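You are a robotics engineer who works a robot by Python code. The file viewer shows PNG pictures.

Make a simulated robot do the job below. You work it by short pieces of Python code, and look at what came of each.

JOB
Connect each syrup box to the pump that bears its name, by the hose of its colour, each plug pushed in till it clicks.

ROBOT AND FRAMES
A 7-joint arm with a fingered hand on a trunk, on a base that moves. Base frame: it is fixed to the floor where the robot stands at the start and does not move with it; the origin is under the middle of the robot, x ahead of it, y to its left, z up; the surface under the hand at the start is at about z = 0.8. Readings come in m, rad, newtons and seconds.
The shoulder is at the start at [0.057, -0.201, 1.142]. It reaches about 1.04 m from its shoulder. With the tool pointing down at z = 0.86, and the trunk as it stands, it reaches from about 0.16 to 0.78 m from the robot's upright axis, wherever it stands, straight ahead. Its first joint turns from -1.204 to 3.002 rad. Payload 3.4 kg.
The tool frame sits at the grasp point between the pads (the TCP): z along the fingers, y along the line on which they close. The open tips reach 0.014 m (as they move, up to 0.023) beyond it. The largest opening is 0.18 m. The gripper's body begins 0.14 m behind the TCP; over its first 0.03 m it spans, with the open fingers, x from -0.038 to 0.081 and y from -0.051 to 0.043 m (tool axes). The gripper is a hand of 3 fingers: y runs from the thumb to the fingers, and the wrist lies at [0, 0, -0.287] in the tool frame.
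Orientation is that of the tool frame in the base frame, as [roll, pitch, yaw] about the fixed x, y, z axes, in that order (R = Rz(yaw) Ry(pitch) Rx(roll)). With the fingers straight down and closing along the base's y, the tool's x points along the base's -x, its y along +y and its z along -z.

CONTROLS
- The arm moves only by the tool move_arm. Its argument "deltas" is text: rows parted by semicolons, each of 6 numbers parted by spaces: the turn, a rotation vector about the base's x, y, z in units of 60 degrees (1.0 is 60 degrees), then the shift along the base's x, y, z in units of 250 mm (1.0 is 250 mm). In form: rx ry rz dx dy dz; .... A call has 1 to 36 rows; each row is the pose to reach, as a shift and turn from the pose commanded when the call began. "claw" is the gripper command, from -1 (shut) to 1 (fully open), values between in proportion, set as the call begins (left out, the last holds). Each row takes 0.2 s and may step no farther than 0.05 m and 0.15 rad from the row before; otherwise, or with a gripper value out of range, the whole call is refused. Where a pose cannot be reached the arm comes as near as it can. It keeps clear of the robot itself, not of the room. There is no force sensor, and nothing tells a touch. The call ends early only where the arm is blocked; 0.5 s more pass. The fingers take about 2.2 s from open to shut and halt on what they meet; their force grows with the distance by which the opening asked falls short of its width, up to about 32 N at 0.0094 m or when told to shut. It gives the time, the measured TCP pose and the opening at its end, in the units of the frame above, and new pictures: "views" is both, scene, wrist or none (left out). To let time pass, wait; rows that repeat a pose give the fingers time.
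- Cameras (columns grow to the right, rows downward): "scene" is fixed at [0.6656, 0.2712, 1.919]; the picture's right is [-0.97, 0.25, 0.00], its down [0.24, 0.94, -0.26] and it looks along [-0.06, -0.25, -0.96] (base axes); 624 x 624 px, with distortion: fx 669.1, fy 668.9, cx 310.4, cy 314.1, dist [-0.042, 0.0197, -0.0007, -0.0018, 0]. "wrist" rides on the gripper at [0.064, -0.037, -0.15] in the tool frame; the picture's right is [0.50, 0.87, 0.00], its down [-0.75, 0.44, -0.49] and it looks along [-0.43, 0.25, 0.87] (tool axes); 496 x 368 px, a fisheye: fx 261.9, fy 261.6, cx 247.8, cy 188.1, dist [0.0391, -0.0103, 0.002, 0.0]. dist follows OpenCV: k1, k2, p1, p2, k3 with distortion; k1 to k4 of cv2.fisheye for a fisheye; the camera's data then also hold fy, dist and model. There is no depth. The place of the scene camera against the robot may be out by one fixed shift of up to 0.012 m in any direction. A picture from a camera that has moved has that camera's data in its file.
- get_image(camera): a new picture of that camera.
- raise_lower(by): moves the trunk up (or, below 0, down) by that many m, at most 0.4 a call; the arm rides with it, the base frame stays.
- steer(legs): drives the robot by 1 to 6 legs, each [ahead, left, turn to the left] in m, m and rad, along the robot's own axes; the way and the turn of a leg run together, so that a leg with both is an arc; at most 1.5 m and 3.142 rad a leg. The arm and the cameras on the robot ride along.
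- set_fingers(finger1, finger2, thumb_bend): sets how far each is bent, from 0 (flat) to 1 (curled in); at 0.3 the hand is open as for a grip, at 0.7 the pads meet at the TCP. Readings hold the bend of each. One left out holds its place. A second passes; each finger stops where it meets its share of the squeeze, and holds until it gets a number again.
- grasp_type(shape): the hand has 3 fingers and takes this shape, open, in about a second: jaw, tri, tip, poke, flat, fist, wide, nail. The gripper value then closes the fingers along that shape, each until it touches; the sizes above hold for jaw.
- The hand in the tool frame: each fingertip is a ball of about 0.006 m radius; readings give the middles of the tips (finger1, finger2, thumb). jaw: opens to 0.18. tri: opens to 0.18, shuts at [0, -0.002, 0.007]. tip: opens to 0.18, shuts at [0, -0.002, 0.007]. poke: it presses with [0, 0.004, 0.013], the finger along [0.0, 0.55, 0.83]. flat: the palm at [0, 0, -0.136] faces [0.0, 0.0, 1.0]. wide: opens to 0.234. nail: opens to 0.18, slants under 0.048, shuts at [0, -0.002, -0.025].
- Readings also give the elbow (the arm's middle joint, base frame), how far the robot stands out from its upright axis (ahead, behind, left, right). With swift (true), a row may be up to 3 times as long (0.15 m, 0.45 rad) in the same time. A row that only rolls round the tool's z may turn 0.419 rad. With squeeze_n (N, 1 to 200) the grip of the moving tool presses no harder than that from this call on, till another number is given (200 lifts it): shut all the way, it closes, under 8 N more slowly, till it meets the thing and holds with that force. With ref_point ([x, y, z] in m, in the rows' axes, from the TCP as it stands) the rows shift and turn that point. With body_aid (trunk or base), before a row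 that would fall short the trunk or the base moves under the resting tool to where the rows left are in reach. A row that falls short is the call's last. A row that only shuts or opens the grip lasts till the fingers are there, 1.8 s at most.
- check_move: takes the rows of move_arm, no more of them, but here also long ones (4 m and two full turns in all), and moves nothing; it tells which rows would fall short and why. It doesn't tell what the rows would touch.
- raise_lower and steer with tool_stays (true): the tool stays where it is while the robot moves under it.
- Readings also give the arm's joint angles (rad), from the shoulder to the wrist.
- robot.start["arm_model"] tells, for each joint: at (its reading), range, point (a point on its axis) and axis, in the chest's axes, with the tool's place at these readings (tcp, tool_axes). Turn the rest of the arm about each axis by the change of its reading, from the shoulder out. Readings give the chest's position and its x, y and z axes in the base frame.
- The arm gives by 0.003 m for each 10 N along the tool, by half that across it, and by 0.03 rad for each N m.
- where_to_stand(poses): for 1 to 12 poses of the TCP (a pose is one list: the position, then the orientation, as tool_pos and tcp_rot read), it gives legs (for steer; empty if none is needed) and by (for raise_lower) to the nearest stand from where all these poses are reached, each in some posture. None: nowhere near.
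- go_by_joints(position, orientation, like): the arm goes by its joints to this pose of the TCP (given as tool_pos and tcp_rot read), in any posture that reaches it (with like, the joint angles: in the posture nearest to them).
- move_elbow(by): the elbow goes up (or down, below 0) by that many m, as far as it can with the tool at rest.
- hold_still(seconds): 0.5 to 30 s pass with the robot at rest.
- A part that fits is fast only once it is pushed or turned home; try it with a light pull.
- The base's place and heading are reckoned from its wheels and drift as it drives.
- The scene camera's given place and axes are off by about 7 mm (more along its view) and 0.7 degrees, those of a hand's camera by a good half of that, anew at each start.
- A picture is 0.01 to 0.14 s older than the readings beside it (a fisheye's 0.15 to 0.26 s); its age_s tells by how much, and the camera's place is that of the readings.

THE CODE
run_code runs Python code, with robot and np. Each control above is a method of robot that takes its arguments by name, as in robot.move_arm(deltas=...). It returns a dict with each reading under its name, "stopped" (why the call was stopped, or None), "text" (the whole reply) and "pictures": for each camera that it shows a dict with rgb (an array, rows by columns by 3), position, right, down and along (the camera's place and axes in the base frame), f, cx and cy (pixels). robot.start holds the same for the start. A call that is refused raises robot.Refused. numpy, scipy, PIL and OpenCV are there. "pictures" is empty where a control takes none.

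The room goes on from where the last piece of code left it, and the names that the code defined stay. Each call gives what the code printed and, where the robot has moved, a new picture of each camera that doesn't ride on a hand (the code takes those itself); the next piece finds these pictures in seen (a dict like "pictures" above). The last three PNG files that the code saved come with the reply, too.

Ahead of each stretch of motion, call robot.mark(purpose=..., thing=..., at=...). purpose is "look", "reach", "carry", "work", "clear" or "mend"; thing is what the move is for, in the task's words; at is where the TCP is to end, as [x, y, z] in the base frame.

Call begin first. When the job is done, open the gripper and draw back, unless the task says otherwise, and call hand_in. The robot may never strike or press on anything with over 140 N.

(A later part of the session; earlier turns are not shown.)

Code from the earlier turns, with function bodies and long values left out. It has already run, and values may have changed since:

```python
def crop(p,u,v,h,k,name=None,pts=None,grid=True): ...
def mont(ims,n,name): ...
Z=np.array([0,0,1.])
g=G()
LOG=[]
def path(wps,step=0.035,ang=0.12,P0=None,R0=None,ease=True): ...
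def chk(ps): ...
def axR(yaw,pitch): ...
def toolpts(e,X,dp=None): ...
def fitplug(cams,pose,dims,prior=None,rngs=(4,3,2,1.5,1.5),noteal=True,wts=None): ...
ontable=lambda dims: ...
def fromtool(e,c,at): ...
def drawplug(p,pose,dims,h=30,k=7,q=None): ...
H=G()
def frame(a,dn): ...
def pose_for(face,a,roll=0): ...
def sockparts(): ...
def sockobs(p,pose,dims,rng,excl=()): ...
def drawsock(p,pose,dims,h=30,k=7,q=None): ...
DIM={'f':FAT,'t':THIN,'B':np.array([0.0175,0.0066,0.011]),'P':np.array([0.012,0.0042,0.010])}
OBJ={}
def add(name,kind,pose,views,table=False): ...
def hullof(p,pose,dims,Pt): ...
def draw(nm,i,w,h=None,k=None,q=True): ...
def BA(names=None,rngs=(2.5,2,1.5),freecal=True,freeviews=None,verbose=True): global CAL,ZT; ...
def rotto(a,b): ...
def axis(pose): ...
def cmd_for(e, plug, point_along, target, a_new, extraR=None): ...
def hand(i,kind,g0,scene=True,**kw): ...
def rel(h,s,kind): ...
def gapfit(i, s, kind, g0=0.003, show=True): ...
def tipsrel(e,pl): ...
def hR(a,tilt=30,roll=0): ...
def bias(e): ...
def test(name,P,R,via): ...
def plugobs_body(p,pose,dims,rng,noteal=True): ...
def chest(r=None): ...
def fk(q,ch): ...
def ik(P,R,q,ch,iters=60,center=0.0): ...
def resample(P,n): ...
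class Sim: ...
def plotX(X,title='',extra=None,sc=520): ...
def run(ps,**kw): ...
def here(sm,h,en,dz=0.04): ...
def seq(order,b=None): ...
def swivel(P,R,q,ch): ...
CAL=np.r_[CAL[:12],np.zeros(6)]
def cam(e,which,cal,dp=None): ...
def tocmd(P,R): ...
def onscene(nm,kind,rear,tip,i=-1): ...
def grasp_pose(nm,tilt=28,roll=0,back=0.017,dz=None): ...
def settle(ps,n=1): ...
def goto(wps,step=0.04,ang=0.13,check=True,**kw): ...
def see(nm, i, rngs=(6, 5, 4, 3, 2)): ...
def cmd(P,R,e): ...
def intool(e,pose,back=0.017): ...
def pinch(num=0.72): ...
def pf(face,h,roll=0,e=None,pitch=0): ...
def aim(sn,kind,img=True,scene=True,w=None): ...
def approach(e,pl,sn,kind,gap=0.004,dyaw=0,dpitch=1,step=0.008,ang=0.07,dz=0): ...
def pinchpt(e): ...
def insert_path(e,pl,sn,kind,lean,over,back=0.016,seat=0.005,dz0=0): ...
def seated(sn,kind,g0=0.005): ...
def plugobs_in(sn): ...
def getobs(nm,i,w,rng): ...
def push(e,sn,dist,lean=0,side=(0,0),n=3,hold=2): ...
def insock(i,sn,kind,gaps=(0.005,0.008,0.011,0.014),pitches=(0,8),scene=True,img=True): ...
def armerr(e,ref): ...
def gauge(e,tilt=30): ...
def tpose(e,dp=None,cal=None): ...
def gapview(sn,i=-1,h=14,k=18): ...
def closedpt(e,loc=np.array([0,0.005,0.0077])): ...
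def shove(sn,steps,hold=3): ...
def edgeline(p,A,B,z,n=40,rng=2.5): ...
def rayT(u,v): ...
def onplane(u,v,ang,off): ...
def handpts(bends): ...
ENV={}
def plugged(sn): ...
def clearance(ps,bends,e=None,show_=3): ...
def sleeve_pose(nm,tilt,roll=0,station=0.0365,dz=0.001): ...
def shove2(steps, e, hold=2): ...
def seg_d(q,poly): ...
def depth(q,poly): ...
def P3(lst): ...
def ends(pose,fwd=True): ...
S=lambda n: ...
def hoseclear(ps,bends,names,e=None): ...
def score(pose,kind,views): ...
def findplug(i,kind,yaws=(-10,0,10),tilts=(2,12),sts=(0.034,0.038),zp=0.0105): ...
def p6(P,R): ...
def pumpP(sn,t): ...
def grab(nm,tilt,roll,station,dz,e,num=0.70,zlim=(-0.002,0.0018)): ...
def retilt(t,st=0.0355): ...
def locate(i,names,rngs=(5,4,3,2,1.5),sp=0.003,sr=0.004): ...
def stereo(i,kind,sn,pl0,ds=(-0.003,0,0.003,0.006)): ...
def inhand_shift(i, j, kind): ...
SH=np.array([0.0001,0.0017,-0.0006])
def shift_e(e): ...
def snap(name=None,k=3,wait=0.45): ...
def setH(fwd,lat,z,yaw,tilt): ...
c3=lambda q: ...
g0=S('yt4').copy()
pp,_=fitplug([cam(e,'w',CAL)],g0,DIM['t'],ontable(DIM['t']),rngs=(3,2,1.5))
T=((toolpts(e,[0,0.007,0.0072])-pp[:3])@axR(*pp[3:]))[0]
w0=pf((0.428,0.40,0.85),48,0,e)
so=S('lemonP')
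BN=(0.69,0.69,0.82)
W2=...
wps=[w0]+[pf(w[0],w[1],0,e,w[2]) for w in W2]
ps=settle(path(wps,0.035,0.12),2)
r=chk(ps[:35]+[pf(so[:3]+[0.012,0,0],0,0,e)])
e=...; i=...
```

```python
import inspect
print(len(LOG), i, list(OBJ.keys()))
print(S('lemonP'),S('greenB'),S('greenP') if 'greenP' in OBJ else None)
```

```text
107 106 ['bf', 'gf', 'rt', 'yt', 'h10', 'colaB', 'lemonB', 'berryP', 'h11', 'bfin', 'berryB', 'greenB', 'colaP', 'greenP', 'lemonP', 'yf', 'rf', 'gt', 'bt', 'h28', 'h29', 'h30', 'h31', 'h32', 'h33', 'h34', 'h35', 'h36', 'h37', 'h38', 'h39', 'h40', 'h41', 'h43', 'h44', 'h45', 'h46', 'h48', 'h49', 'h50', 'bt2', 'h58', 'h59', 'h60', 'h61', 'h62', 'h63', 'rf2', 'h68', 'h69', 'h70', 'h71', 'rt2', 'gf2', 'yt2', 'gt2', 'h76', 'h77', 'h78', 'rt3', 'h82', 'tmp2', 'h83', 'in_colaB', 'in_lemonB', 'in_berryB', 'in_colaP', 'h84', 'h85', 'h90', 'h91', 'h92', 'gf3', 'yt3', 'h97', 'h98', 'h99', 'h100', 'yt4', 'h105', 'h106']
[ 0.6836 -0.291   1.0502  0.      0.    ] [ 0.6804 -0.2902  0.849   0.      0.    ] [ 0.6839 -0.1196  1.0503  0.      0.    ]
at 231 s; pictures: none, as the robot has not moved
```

```python
add('in_greenB','f',np.r_[S('greenB')[:3]-[0.0003,0,0],0,0],[]);OBJ['in_greenB']['nopin']=True
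add('in_greenP','t',np.r_[S('greenP')[:3]-[0.0003,0,0],0,0],[]);OBJ['in_greenP']['nopin']=True
print(OBJ['in_berryB']['pose'],S('berryB'),OBJ['in_colaP']['pose'],S('colaP'))
locate(i,['lemonP','in_greenB','in_greenP','in_berryB'],rngs=(5,4,3,2,1.5),sp=0.002)
mont([draw('lemonP',i,'w',28,9),draw('in_greenB',i,'w',28,9),draw('in_greenP',i,'w',28,9),draw('in_berryB',i,'w',28,9)],2,'b.png')
from PIL import Image
p=cam(e,'w',CAL);Image.fromarray(p['rgb']).resize((992,736),Image.LANCZOS).save('w.png')
```

```text
[ 0.6803 -0.1197  0.8483  0.      0.    ] [ 0.6806 -0.1197  0.8483  0.0003  0.0007] [0.6838 0.0508 1.0505 0.     0.    ] [ 0.6841  0.0508  1.0505 -0.0001  0.0005]
dp [0.11 0.15 0.27] [ 2.  -4.2 -0.3] [('lemonP', 110), ('in_greenB', 79), ('in_greenP', 54), ('in_berryB', 46)]
at 231 s; pictures: b.png, w.png
```

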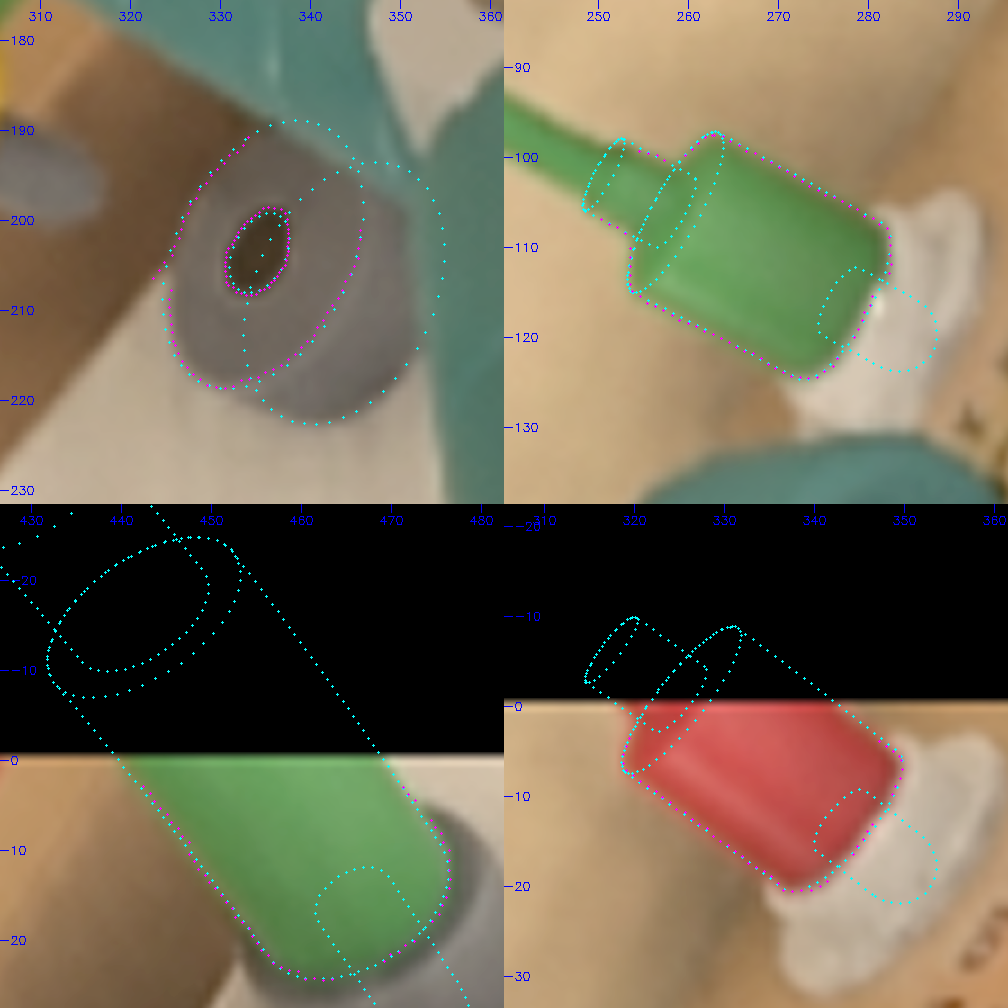

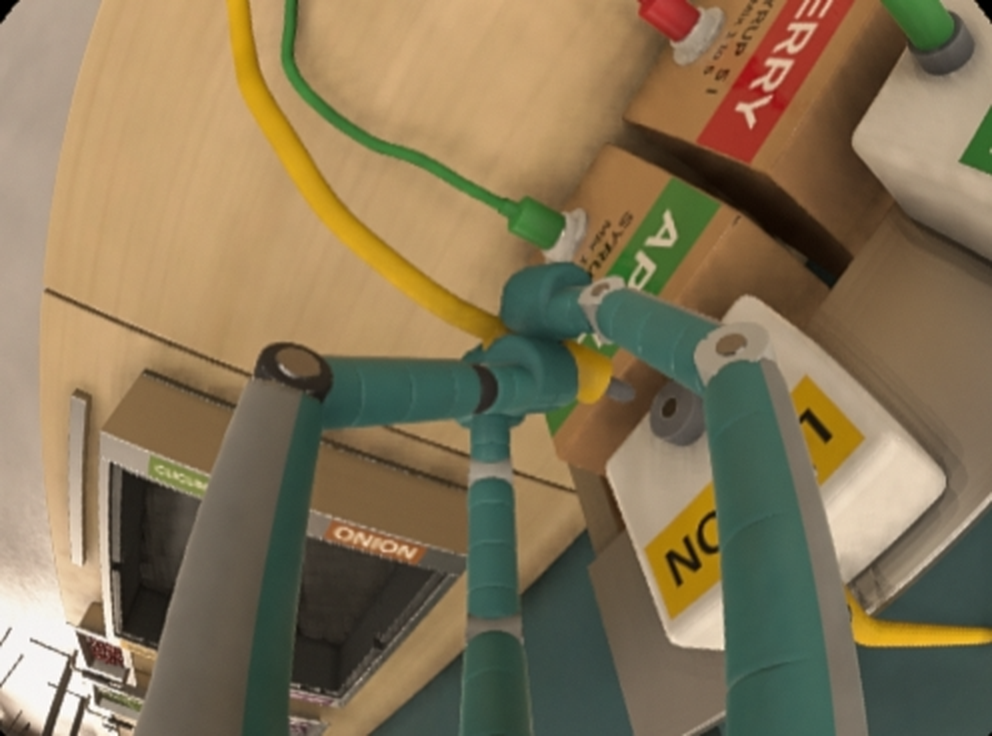

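```python
s_old=S('lemonP').copy()
OBJ['lemonP']['views']=[(0,'s'),(i,'s'),(i,'w')];BA(['lemonP'],rngs=(2,1.5),freecal=False,freeviews=[]);print(S('lemonP'),s_old);S('lemonP')[3:]=0
pl=stereo(i,'t','lemonP',fromtool(e,H.c,H.a),ds=(-0.003,0,0.003))
```

```text
rms px 0.3442466517027357 180
lemonP [ 0.6835 -0.2909  1.0503] [0. 0.] sd [0.2 0.2 0.2] [0.2 0.1]
[ 0.6835 -0.2909  1.0503  0.0001  0.0004] [ 0.6836 -0.291   1.0502  0.      0.    ]
[(91, np.float64(-3.7)), (91, np.float64(-3.6)), (91, np.float64(-3.5))]
face [-31.4  -3.6  -3.5] pin ball [-18.6  -3.4  -3.1] tip gap 15.0 yaw,pitch [0.8 1.7]
tips in plug frame mm [[-36.8, 9.3, -0.6], [-37.6, -9.9, 0.5], [-19.7, -0.7, 17.9]] radial [ 9.3  9.9 17.9]
in tool: fwd 0.0231 lat -0.0007 z 0.0109 | yaw -1.2 tilt 5.5
at 231 s; pictures: a.png
```

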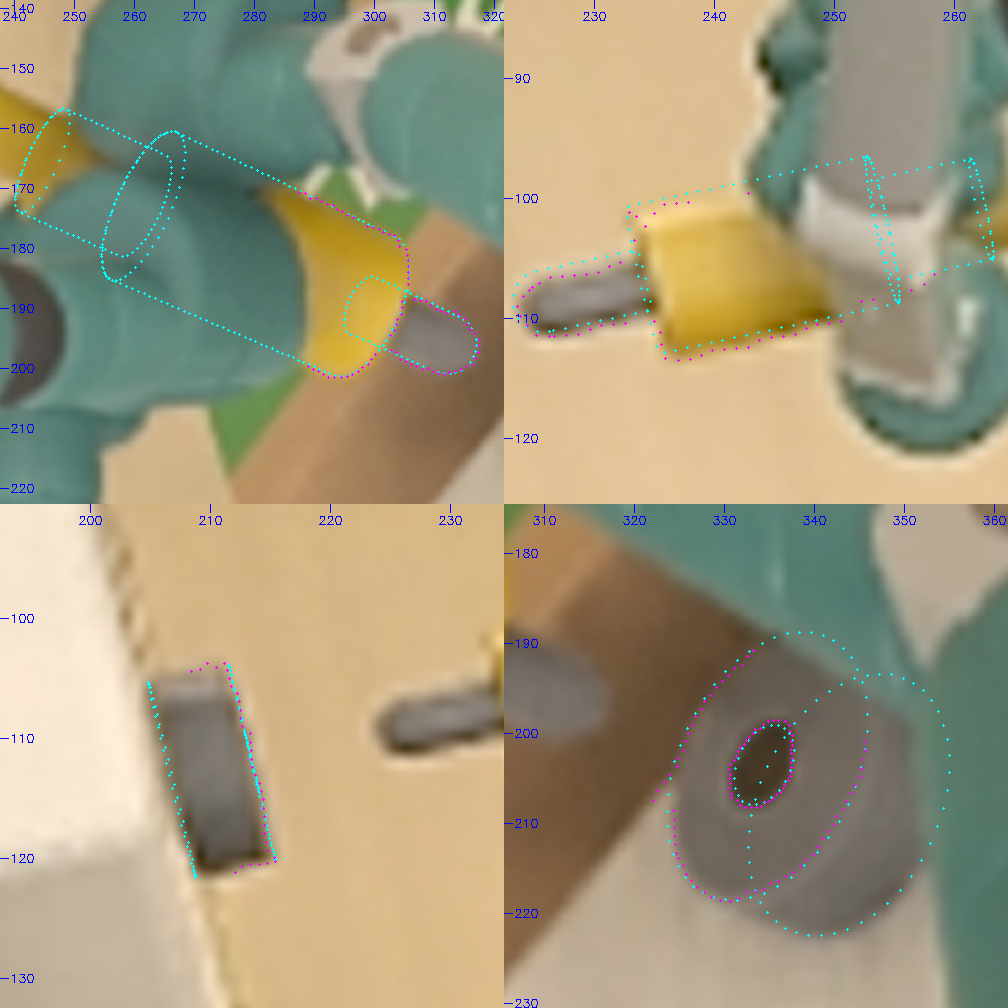

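```python
robot.mark(purpose='carry',thing='yellow hose plug to the LEMON pump',at=[0.618,-0.284,1.058])
r=approach(e,pl,'lemonP','t',gap=0.003,dpitch=0.3,step=0.007,ang=0.06,dz=0.0005)
e=snap('w.png',2);i=len(LOG)-1;e['dp']=LOG[i-1]['dp'].copy()
add('h%d'%i,'t',fromtool(e,H.c,H.a),[(i,'w')])
locate(i,['lemonP','in_greenB','in_greenP','in_berryB'],rngs=(4,3,2,1.5),sp=0.002)
pl=stereo(i,'t','lemonP',fromtool(e,H.c,H.a),ds=(-0.003,0,0.003))
```

```text
t 232.2 P [ 0.6182 -0.2837  1.0606] err mm [ 0.3669  0.7414 -0.9373] rot err [-0.0007 -0.0029 -0.0005] stop None 
  bend [0.68, 0.68, 0.82] tips [[0.0095, 0.0032, 0.0095], [-0.0097, 0.0029, 0.0085], [-0.0002, 0.0222, -0.0072]] w 0.0116 
  q [1.588, 1.007, -1.304, 1.326, 1.454, -1.724, 0.332] elbow [0.2283, -0.2867, 1.2654]
snap 107 cam in tool [ 0.0627 -0.0363 -0.1501]
dp [ 0.08 -0.07  0.46] [-0.5 -2.8  0.5] [('lemonP', 88), ('in_greenB', 77), ('in_greenP', 32), ('in_berryB', 45)]
[(100, np.float64(-1.2)), (100, np.float64(-1.1)), (100, np.float64(-1.1))]
face [-19.3  -0.8  -1.2] pin ball [-6.5 -0.7 -0.7] tip gap 2.9 yaw,pitch [0.4 2. ]
tips in plug frame mm [[-38.4, 10.5, 2.7], [-39.2, -8.7, 3.8], [-20.8, 0.4, 20.7]] radial [10.8  9.5 20.7]
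in tool: fwd 0.0246 lat 0.0004 z 0.0137 | yaw -1.6 tilt 3.7
at 232 s; pictures: scene, w.png, a.png
```

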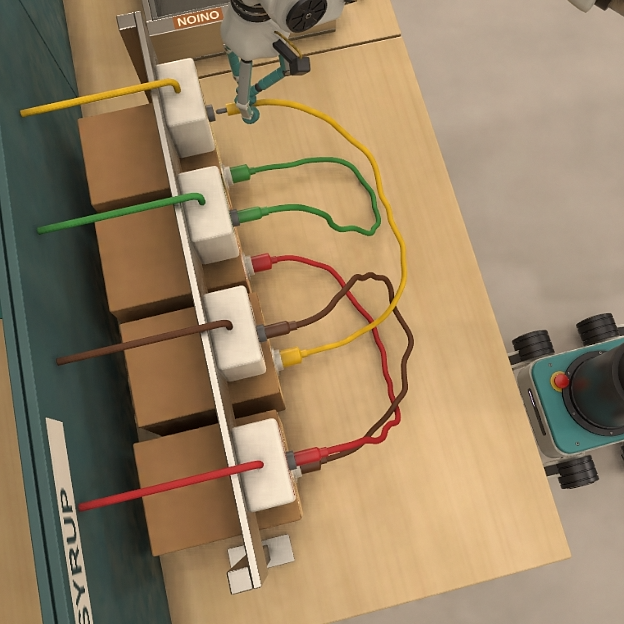

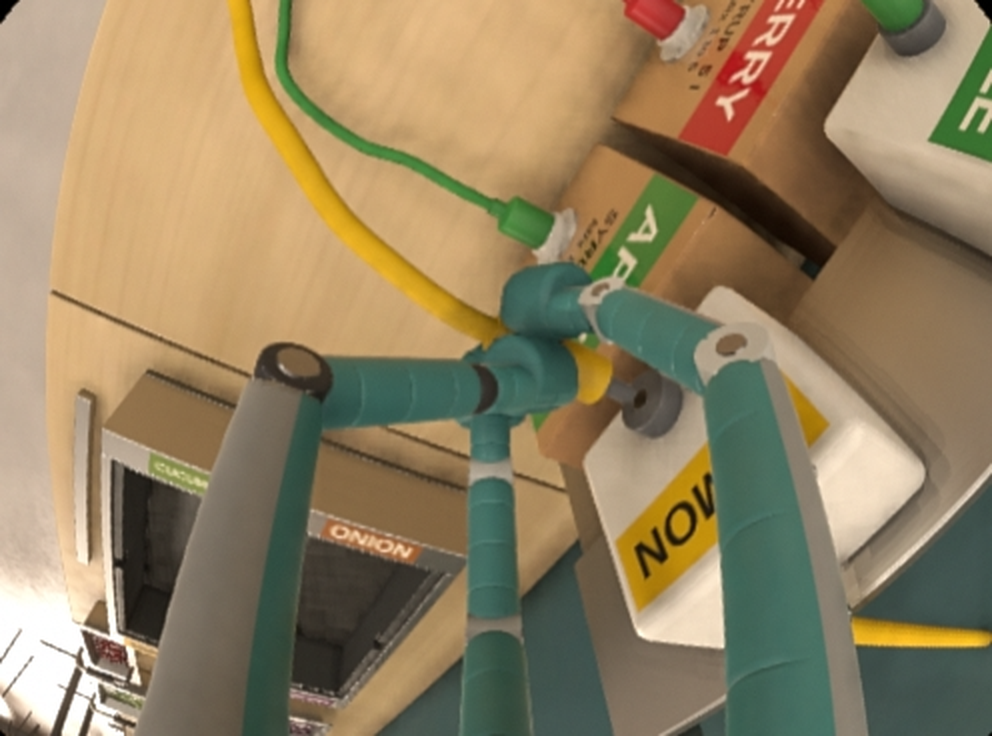

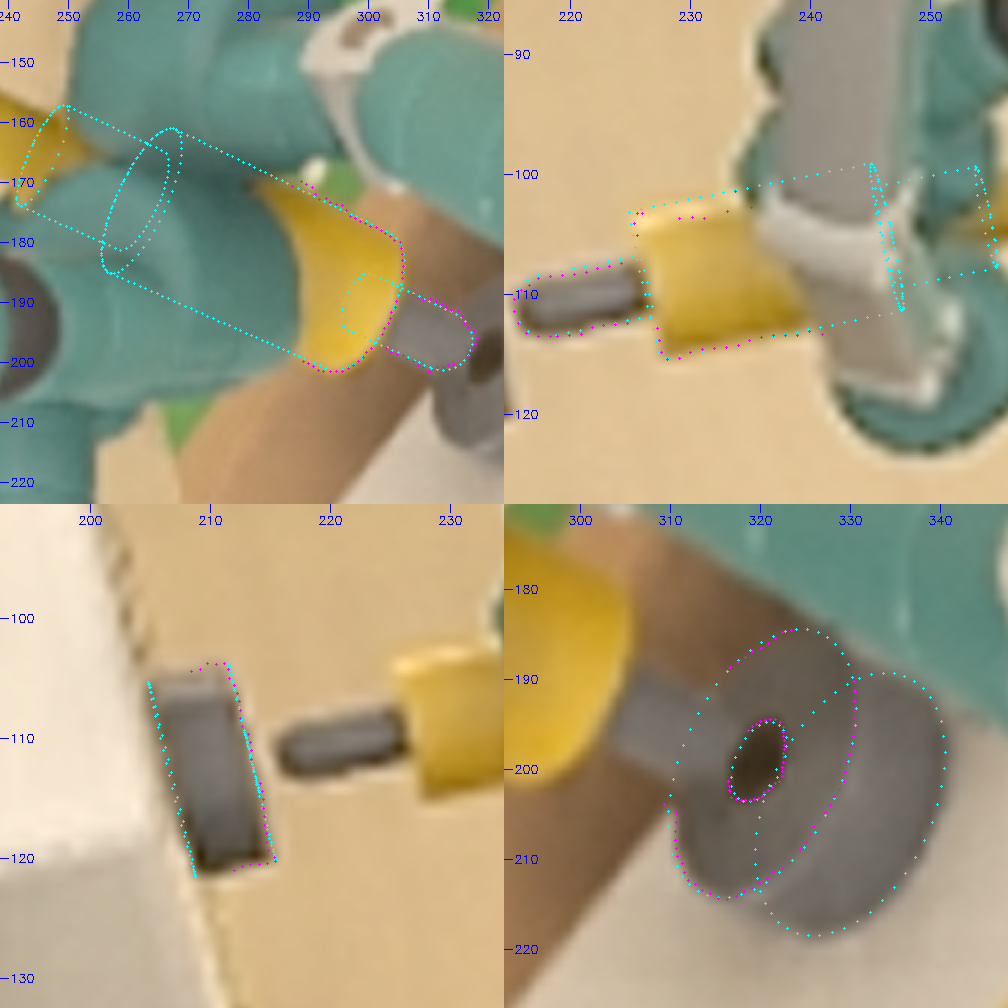

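```python
robot.mark(purpose='work',thing='push the yellow plug into the LEMON pump',at=[0.654,-0.282,1.063])
r=shove2([(2,0.4,0.6),(5,0.5,0.7),(9,0.5,0.7),(14,0.6,0.8),(19,0.8,1.2),(24,1.1,1.8),(29,1.4,2.4),(33,1.6,2.8),(36,1.7,3.0)],e,3)
e=snap('w.png',2);i=len(LOG)-1
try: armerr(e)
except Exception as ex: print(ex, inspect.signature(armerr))
gapview('lemonP')
```

```text
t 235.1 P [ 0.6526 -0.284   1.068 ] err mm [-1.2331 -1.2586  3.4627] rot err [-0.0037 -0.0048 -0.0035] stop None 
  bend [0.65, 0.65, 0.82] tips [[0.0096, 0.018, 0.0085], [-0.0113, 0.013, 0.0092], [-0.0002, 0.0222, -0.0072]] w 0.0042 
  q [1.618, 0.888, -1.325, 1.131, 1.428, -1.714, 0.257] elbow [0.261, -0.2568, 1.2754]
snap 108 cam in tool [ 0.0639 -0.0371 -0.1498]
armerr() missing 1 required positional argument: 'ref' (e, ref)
at 235 s; pictures: scene, w.png, a.png
```

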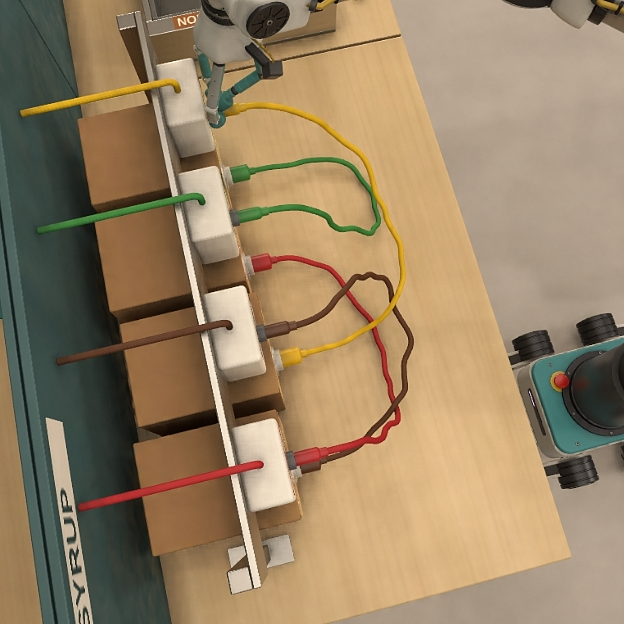

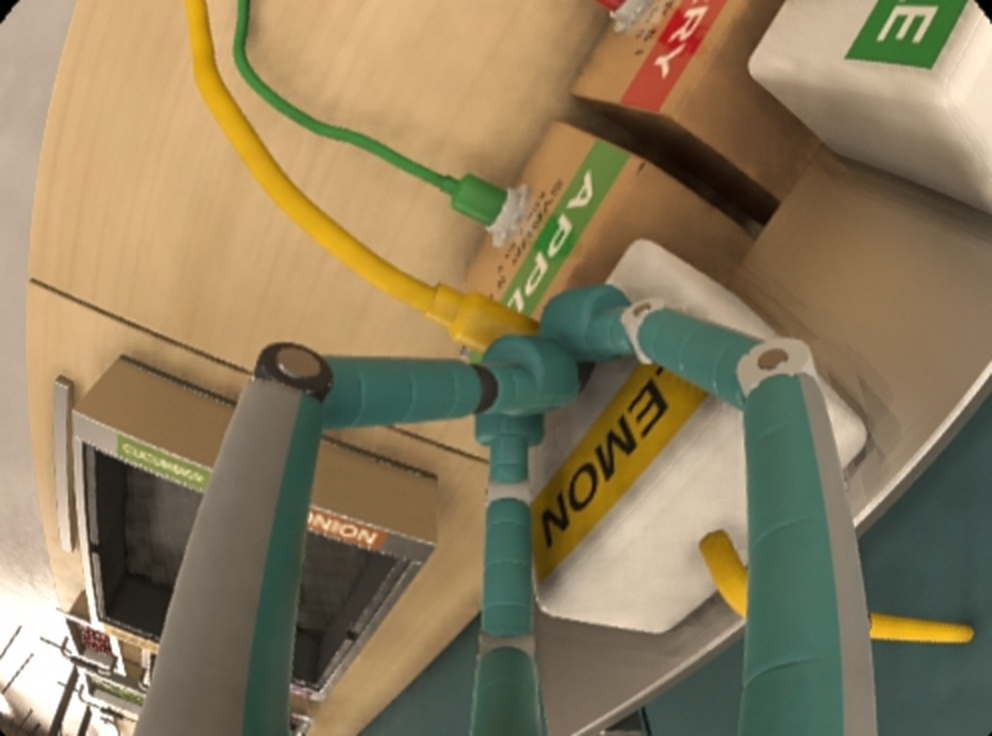

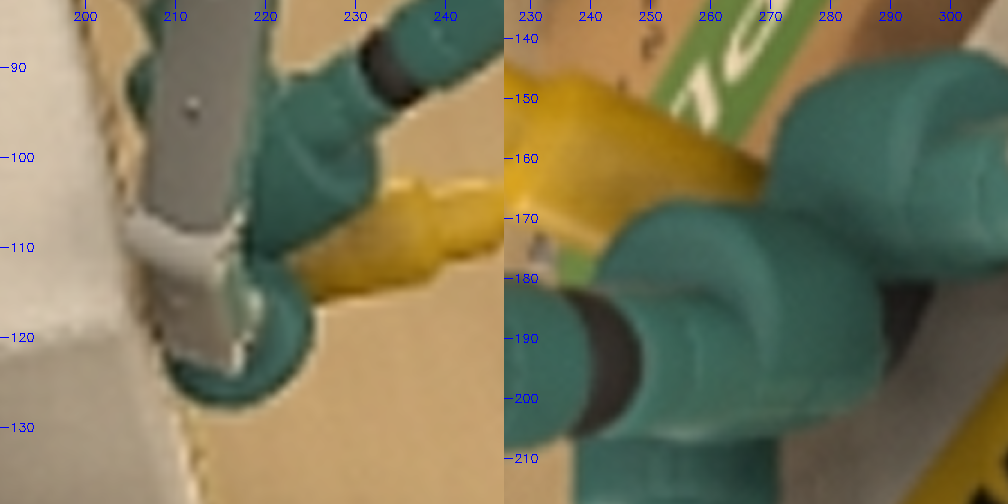

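```python
print(DIM['t'])
e['dp']=LOG[i-1]['dp'].copy()
locate(i,['in_greenB','in_berryB'],rngs=(5,4,3,2,1.5),sp=0.002)
so=S('lemonP')
add('t0','t',np.r_[so[:3]-[0.0003,0,0],0,0],[(i,'w'),(i,'s')]);OBJ['t0']['nopin']=True
mont([draw('t0',i,'w',42,6),draw('t0',i,'s',21,12),draw('in_greenP',i,'s',21,12),draw('in_greenB',i,'w',28,9)],2,'a.png')
print(g.last.keys())
print({k:g.last[k] for k in g.last if k not in('pictures','text')})
```

```text
[0.0089 0.0301 0.0036 0.0164 0.0061 0.0125]
dp [-0.08 -0.02  0.12] [ 0.6 -0.3 -1.1] [('in_greenB', 81), ('in_berryB', 8)]
dict_keys(['stopped', 'text', 'time', 'tool_pos', 'tcp_rot', 'grip_width', 'shape', 'bend', 'fingertips', 'joint angles', 'elbow', "joints allow a turn about the tool's z of", 'trunk travel left (down, up)', 'robot x, y, heading', 'stands out', 'chest position', 'chest axes', 'pictures'])
{'stopped': None, 'time': 235.1, 'tool_pos': [0.6526, -0.284, 1.068], 'tcp_rot': [3.038, 0.01, 1.54], 'grip_width': 0.0042, 'shape': 'fingers', 'bend': [0.65, 0.65, 0.82], 'fingertips': [[0.0096, 0.018, 0.0085], [-0.0113, 0.013, 0.0092], [-0.0002, 0.0222, -0.0072]], 'joint angles': [1.618, 0.888, -1.325, 1.131, 1.428, -1.714, 0.257], 'elbow': [0.261, -0.2568, 1.2754], "joints allow a turn about the tool's z of": [2.793, -3.142], 'trunk travel left (down, up)': [-0.365, 0.177], 'robot x, y, heading': [-0.0337, 0.2222, -0.002], 'stands out': [0.724, 0.272, 0.257, 0.568], 'chest position': [-0.0231, 0.2156, 1.2598], 'chest axes': [[0.9996, 0.0028, -0.0293], [-0.0026, 1.0, 0.0058], [0.0293, -0.0057, 0.9996]]}
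at 235 s; pictures: a.png
```

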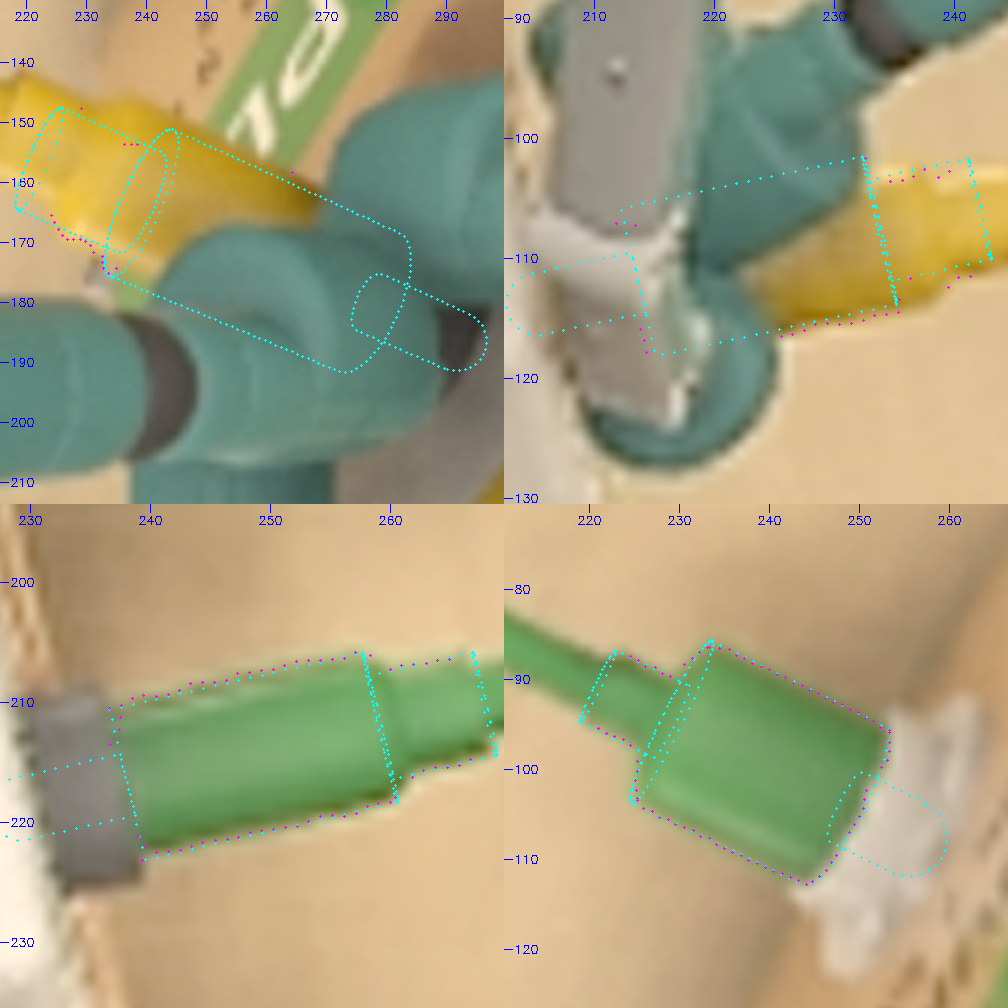

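```python
print(SH)
nm='h%d'%i;best=None
for gp in (0.004,0.006,0.008):
  for pt in (0,6):
    so0=S('lemonP').copy()
    def pr(x):
        a=axis(x);t=(so0[0]-x[0])/a[0];return (x[:3]+a*t-so0[:3])[1:]/0.001
    a=axR(0,np.radians(pt))[:,0]
    add(nm,'t',np.r_[so0[:3]-a*gp,0,np.radians(pt)],[(i,'w'),(i,'s')]);OBJ[nm]['in']='lemonP';OBJ[nm]['prior']=pr;OBJ[nm]['nopin']=True
    BA([nm],rngs=(3,2.5,2,1.5),freecal=False,freeviews=[],verbose=False)
    pp=S(nm).copy();sc=score(pp,'t',[(i,'w'),(i,'s')]);print(gp,pt,round(sc),((pp[:3]-so0[:3])*1000).round(1),np.degrees(pp[3:]).round(1))
    if best is None or sc>best[0]:best=(sc,pp)
OBJ[nm]['pose']=best[1];rel(nm,'lemonP','t');tipsrel(e,best[1])
mont([draw(nm,i,'w',42,6),draw(nm,i,'s',21,12)],2,'a.png')
print('--- earlier')
for k in (83,84,85,99,100,107):
    print(k,end=' ');tipsrel(LOG[k],S('h%d'%k));print('   ',LOG[k]['r']['fingertips'] if 'r' in LOG[k] else list(LOG[k].keys()))
```

```text
[ 0.0001  0.0017 -0.0006]
0.004 0 85 [-7.1  0.7 -0.1] [-2.2  1.1]
0.004 6 79 [-5.3  0.8  0.1] [-2.4  0.4]
0.006 0 86 [-7.2  0.7 -0.1] [-1.8  2. ]
0.006 6 85 [-7.2  0.7 -0.2] [-1.8  2. ]
0.008 0 86 [-7.2  0.7 -0.1] [-2.1  1.4]
0.008 6 87 [-7.   0.7 -0.2] [-1.6  2.4]
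face [-7.   0.7 -0.2] pin ball [5.7 0.4 0.3] tip gap -9.4 yaw,pitch [-1.6  2.4]
tips in plug frame mm [[-0.7, 11.2, 8.6], [-5.7, -9.7, 7.8], [2.5, 1.6, 24.6]] radial [14.1 12.4 24.7]
--- earlier
83 tips in plug frame mm [[-35.0, 8.7, -3.3], [-34.8, -10.9, -2.0], [-22.6, -3.3, 15.5]] radial [ 9.3 11.1 15.8]
    ['w', 's', 'P', 'R', 'tips', 'cP', 'cR', 'R2', 'dp', 'P2']
84 tips in plug frame mm [[-35.2, 8.8, -3.0], [-35.0, -10.8, -1.8], [-22.8, -3.3, 15.7]] radial [ 9.3 11.  16. ]
    ['w', 's', 'P', 'R', 'tips', 'cP', 'cR', 'dp', 'R2', 'P2']
85 tips in plug frame mm [[-35.3, 8.9, -3.1], [-34.7, -10.5, -0.9], [-22.9, -2.7, 15.9]] radial [ 9.4 10.6 16.1]
    ['w', 's', 'P', 'R', 'tips', 'cP', 'cR', 'dp', 'R2', 'P2']
99 tips in plug frame mm [[-38.8, 8.9, 0.2], [-37.7, -11.1, 0.4], [-24.4, -2.8, 24.5]] radial [ 8.9 11.1 24.7]
    ['w', 's', 'P', 'R', 'tips', 'cP', 'cR', 'R2', 'P2', 'dp']
100 tips in plug frame mm [[-37.8, 9.1, 0.1], [-37.1, -10.9, 0.4], [-24.1, -3.0, 24.8]] radial [ 9.1 10.9 24.9]
    ['w', 's', 'P', 'R', 'tips', 'cP', 'cR', 'dp', 'R2', 'P2']
107 tips in plug frame mm [[-38.4, 10.5, 2.7], [-39.2, -8.7, 3.8], [-20.8, 0.4, 20.7]] radial [10.8  9.5 20.7]
    ['w', 's', 'P', 'R', 'tips', 'cP', 'cR', 'dp', 'R2', 'P2']
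at 235 s; pictures: a.png
```

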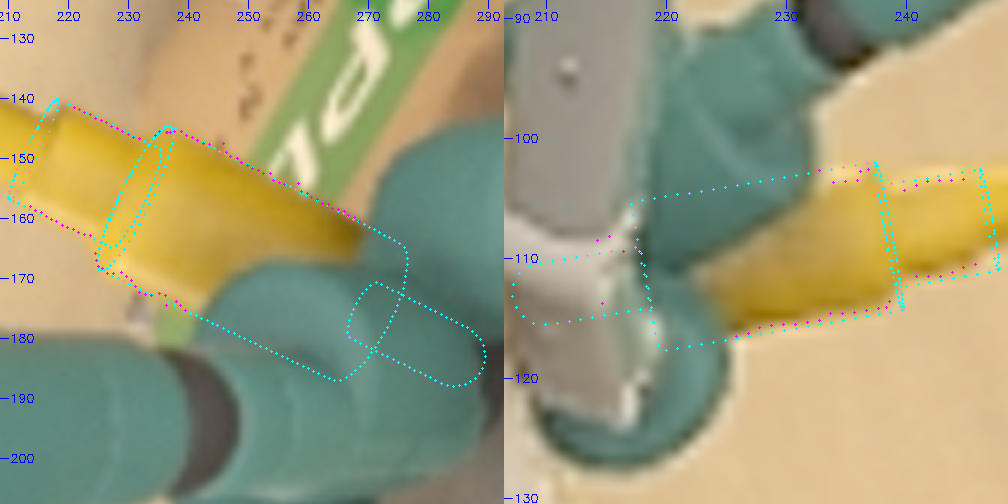

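```python
for k in list(range(83,89))+list(range(98,109)):
    L=LOG[k];print(k,(np.array(L['tips'])*1000).round(1).tolist(),'err',((L['P']-L['cP'])*1000).round(1),'cP',L['cP'].round(4))
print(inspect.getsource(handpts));print(ENV)
for b in (0.65,0.635,0.62):
  for dx in (0,0.005):
    print(b,dx,end=' ');clearance([(g.P+[dx,0,-0.004],g.R)],[b,b,0.82],e,1)
```

```text
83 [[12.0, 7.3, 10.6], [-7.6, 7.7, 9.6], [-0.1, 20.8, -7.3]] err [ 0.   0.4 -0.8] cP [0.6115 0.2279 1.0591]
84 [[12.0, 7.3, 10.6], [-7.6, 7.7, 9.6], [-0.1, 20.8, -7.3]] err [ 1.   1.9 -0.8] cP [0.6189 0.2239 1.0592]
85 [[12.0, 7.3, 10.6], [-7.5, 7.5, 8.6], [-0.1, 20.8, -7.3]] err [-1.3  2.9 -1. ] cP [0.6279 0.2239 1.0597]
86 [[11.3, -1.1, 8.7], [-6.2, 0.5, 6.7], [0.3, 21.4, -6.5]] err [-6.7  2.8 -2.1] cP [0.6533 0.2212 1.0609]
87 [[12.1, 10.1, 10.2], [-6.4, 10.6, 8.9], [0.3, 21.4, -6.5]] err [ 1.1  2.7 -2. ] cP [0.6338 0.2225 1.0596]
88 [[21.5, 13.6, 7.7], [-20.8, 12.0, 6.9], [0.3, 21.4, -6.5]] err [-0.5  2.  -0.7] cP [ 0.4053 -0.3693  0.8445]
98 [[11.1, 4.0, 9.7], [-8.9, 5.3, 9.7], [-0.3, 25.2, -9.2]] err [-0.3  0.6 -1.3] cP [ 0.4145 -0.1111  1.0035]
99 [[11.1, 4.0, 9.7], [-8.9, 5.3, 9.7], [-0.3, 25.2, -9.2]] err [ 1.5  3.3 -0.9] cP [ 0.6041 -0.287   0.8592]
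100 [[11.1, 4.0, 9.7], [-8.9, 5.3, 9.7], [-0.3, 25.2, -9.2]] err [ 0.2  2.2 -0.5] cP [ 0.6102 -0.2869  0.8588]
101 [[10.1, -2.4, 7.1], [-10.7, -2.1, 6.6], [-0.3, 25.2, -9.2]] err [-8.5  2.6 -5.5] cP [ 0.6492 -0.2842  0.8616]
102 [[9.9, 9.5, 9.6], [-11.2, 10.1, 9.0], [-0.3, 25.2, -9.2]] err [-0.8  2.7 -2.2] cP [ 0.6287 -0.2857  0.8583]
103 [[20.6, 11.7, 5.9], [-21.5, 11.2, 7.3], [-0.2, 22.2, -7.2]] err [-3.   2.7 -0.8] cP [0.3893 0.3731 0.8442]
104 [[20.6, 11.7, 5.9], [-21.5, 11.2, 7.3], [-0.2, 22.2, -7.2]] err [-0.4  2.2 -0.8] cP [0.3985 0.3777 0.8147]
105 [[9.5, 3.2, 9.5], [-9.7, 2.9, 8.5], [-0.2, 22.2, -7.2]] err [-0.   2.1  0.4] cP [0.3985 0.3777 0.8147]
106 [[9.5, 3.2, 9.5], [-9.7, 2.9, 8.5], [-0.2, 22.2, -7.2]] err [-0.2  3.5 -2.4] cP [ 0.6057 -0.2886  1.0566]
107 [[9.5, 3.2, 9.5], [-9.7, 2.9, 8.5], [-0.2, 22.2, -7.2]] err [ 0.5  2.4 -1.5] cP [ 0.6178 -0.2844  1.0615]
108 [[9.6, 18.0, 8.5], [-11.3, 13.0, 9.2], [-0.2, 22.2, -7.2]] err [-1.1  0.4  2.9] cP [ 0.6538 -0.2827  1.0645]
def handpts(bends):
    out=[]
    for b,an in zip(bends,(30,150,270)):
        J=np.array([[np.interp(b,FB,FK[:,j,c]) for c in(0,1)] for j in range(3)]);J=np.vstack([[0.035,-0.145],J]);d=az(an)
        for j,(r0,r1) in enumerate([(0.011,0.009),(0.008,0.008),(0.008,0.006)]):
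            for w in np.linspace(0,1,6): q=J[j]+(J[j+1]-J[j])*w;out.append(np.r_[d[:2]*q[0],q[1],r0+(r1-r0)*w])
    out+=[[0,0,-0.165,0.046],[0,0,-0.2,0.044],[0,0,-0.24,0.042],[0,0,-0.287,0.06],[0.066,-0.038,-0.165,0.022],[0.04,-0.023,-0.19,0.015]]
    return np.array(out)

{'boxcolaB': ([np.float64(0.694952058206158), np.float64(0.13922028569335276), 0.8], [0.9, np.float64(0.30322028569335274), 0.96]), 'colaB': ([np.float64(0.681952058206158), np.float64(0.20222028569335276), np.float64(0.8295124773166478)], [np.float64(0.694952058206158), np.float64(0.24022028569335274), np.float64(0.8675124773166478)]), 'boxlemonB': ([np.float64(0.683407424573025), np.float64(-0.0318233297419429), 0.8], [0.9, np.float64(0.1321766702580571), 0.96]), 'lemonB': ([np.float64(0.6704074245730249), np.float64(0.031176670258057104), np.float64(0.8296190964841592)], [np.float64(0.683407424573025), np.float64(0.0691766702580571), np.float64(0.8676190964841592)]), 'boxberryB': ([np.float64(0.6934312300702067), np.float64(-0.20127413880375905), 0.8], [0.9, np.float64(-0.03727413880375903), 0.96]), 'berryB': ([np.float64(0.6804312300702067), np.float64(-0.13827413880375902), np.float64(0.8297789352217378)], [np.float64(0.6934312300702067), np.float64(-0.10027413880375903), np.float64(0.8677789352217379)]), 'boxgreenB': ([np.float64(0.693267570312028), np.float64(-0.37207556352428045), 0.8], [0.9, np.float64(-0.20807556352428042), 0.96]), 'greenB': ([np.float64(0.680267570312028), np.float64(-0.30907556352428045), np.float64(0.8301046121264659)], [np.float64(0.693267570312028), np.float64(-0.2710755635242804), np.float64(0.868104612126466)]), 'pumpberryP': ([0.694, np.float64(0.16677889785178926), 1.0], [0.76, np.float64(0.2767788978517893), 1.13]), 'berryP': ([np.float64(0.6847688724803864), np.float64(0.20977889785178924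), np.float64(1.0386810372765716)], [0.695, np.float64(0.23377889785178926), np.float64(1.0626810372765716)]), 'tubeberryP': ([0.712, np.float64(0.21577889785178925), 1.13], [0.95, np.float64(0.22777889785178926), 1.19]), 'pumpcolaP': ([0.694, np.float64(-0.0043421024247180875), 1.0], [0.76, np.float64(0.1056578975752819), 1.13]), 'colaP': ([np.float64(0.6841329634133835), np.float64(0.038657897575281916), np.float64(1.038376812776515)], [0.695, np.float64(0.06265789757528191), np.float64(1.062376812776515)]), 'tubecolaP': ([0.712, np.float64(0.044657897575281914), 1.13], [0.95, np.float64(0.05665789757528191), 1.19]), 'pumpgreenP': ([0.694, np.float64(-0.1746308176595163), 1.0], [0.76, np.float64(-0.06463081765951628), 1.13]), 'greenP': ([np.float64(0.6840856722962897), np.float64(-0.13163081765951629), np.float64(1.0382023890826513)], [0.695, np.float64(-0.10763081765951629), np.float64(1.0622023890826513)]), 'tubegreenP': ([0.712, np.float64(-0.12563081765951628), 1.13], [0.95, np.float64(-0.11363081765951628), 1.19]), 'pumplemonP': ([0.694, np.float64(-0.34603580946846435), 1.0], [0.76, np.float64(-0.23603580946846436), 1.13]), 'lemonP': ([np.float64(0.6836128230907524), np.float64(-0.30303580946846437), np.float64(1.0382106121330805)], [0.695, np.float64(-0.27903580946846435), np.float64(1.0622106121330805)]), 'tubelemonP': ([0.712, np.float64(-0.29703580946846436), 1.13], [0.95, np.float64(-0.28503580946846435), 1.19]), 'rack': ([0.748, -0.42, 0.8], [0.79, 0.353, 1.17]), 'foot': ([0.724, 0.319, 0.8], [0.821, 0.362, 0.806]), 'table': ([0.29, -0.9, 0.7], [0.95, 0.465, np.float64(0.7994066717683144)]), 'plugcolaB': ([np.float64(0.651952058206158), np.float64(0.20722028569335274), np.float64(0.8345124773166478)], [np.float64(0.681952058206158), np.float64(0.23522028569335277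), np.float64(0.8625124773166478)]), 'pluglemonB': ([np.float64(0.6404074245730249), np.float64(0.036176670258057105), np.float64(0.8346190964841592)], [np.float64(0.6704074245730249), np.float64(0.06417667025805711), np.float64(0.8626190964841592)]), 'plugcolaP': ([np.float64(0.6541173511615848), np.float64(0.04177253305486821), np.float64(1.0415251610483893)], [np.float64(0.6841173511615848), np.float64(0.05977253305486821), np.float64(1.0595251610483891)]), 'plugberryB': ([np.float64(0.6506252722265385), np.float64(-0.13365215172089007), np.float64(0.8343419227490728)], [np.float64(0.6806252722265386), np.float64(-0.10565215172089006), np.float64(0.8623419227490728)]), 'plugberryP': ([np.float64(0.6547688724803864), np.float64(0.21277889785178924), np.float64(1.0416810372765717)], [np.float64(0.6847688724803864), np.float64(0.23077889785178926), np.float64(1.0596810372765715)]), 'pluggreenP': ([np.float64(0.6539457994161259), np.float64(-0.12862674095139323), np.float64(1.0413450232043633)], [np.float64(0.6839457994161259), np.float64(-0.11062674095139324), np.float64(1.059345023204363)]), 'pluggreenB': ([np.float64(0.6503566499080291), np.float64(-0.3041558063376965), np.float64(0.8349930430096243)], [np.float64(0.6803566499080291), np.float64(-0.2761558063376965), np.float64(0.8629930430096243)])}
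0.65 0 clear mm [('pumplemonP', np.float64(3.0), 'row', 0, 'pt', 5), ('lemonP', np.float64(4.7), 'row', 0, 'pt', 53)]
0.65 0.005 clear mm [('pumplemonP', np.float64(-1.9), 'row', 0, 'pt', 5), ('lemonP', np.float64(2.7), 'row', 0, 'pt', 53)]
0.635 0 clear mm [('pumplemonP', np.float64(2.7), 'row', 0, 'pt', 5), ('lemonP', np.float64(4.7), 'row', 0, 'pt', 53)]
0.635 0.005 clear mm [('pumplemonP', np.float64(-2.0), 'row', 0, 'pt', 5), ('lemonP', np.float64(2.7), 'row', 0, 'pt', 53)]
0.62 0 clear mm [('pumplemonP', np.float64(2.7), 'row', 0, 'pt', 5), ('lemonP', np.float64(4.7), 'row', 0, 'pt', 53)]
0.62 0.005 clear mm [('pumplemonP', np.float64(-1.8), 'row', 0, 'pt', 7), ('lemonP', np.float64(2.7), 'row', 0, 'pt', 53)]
at 235 s; pictures: none, as the robot has not moved
```

```python
robot.mark(purpose='mend',thing='regrip the yellow plug at its sleeve after the fingers slipped',at=[0.622,-0.284,1.056])
pinch(0.62)
e=snap('w.png',2);i=len(LOG)-1;e['dp']=LOG[i-1]['dp'].copy()
gapview('lemonP')
```

```text
t 236.5 P [ 0.6533 -0.281   1.0649] err mm [-0.5331  1.7414  0.3627] rot err [-0.0007 -0.0049  0.0035] stop None 
  bend [0.64, 0.63, 0.82] tips [[0.0124, 0.0186, 0.0072], [-0.0158, 0.0152, 0.009], [-0.0002, 0.0222, -0.0072]] w 0.0043 
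  q [1.614, 0.89, -1.325, 1.136, 1.429, -1.709, 0.251] elbow [0.262, -0.2555, 1.2723]
snap 109 cam in tool [ 0.0638 -0.0355 -0.1502]
at 236 s; pictures: scene, w.png, a.png
```

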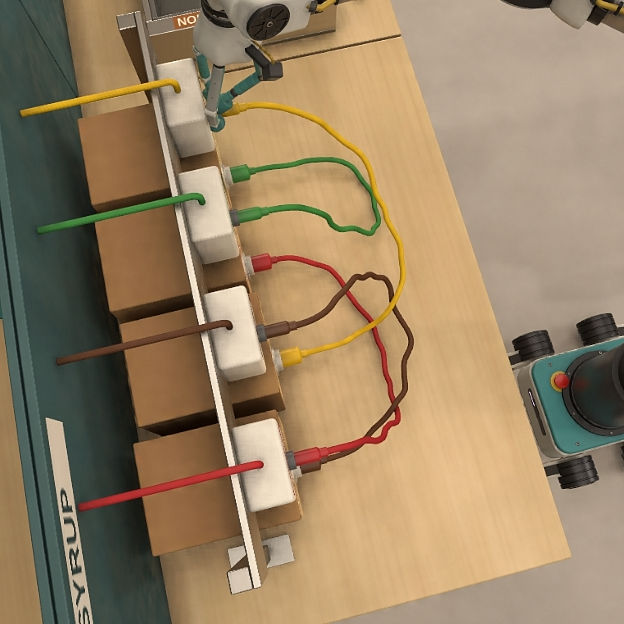

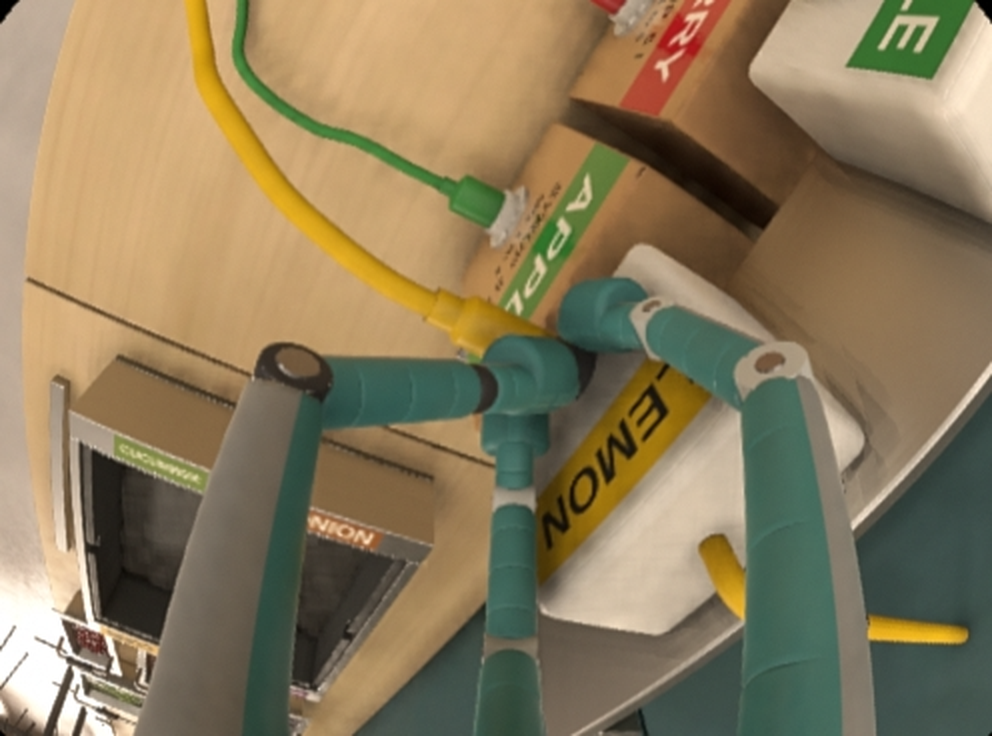

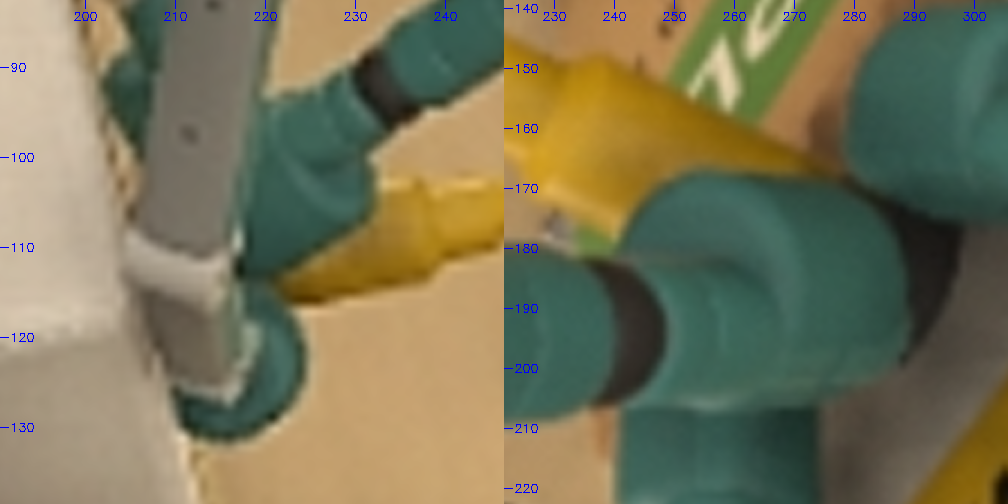

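```python
r=robot.get_image(camera='wrist');print({k:r[k] for k in r if k in('time','tool_pos','bend','fingertips')})
print(e['tips'])
def tailfit(i,gaps=(0.004,0.006,0.008),pts=(0,6)):
    e=LOG[i];nm='h%d'%i;best=None;so0=S('lemonP').copy()
    def pr(x):
        a=axis(x);t=(so0[0]-x[0])/a[0];return (x[:3]+a*t-so0[:3])[1:]/0.001
    for gp in gaps:
      for pt in pts:
        a=axR(0,np.radians(pt))[:,0]
        add(nm,'t',np.r_[so0[:3]-a*gp,0,np.radians(pt)],[(i,'w'),(i,'s')]);OBJ[nm]['in']='lemonP';OBJ[nm]['prior']=pr;OBJ[nm]['nopin']=True
        BA([nm],rngs=(3,2.5,2,1.5),freecal=False,freeviews=[],verbose=False)
        pp=S(nm).copy();sc=score(pp,'t',[(i,'w'),(i,'s')]);print(gp,pt,round(sc),((pp[:3]-so0[:3])*1000).round(1),np.degrees(pp[3:]).round(1))
        if best is None or sc>best[0]:best=(sc,pp)
    OBJ[nm]['pose']=best[1];rel(nm,'lemonP','t');tipsrel(e,best[1])
    mont([draw(nm,i,'w',42,6),draw(nm,i,'s',21,12)],2,'a.png');return best[1]
locate(i,['in_greenB','in_berryB'],rngs=(5,4,3,2,1.5),sp=0.002)
pl=tailfit(i)
p=cam(e,'s',CAL);q=cam(e,'w',CAL)
mont([crop(p,222,95,42,12),crop(q,290,190,84,6)],2,'b.png')
```

```text
{}
[[ 0.0124  0.0186  0.0072]
 [-0.0158  0.0152  0.009 ]
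 [-0.0002  0.0222 -0.0072]]
dp [-0.14 -0.    0.19] [-0.1 -2.2  0.4] [('in_greenB', 81), ('in_berryB', 12)]
0.004 0 93 [-5.6  1.1 -0.1] [-2.   0.1]
0.004 6 92 [-5.6  1.1 -0.1] [-2.1  0.1]
0.006 0 92 [-5.6  1.1 -0.1] [-2.2 -0.1]
0.006 6 93 [-5.6  1.1 -0.2] [-1.7  0.9]
0.008 0 91 [-5.7  1.  -0.1] [-2.1  0.3]
0.008 6 93 [-5.6  1.  -0.3] [-1.6  1.2]
face [-5.6  1.1 -0.2] pin ball [ 7.1  0.7 -0. ] tip gap -10.8 yaw,pitch [-1.7  0.9]
tips in plug frame mm [[-1.2, 15.0, 8.6], [-4.2, -13.3, 6.7], [1.2, 2.5, 23.3]] radial [17.2 14.9 23.5]
at 236 s; pictures: a.png
```

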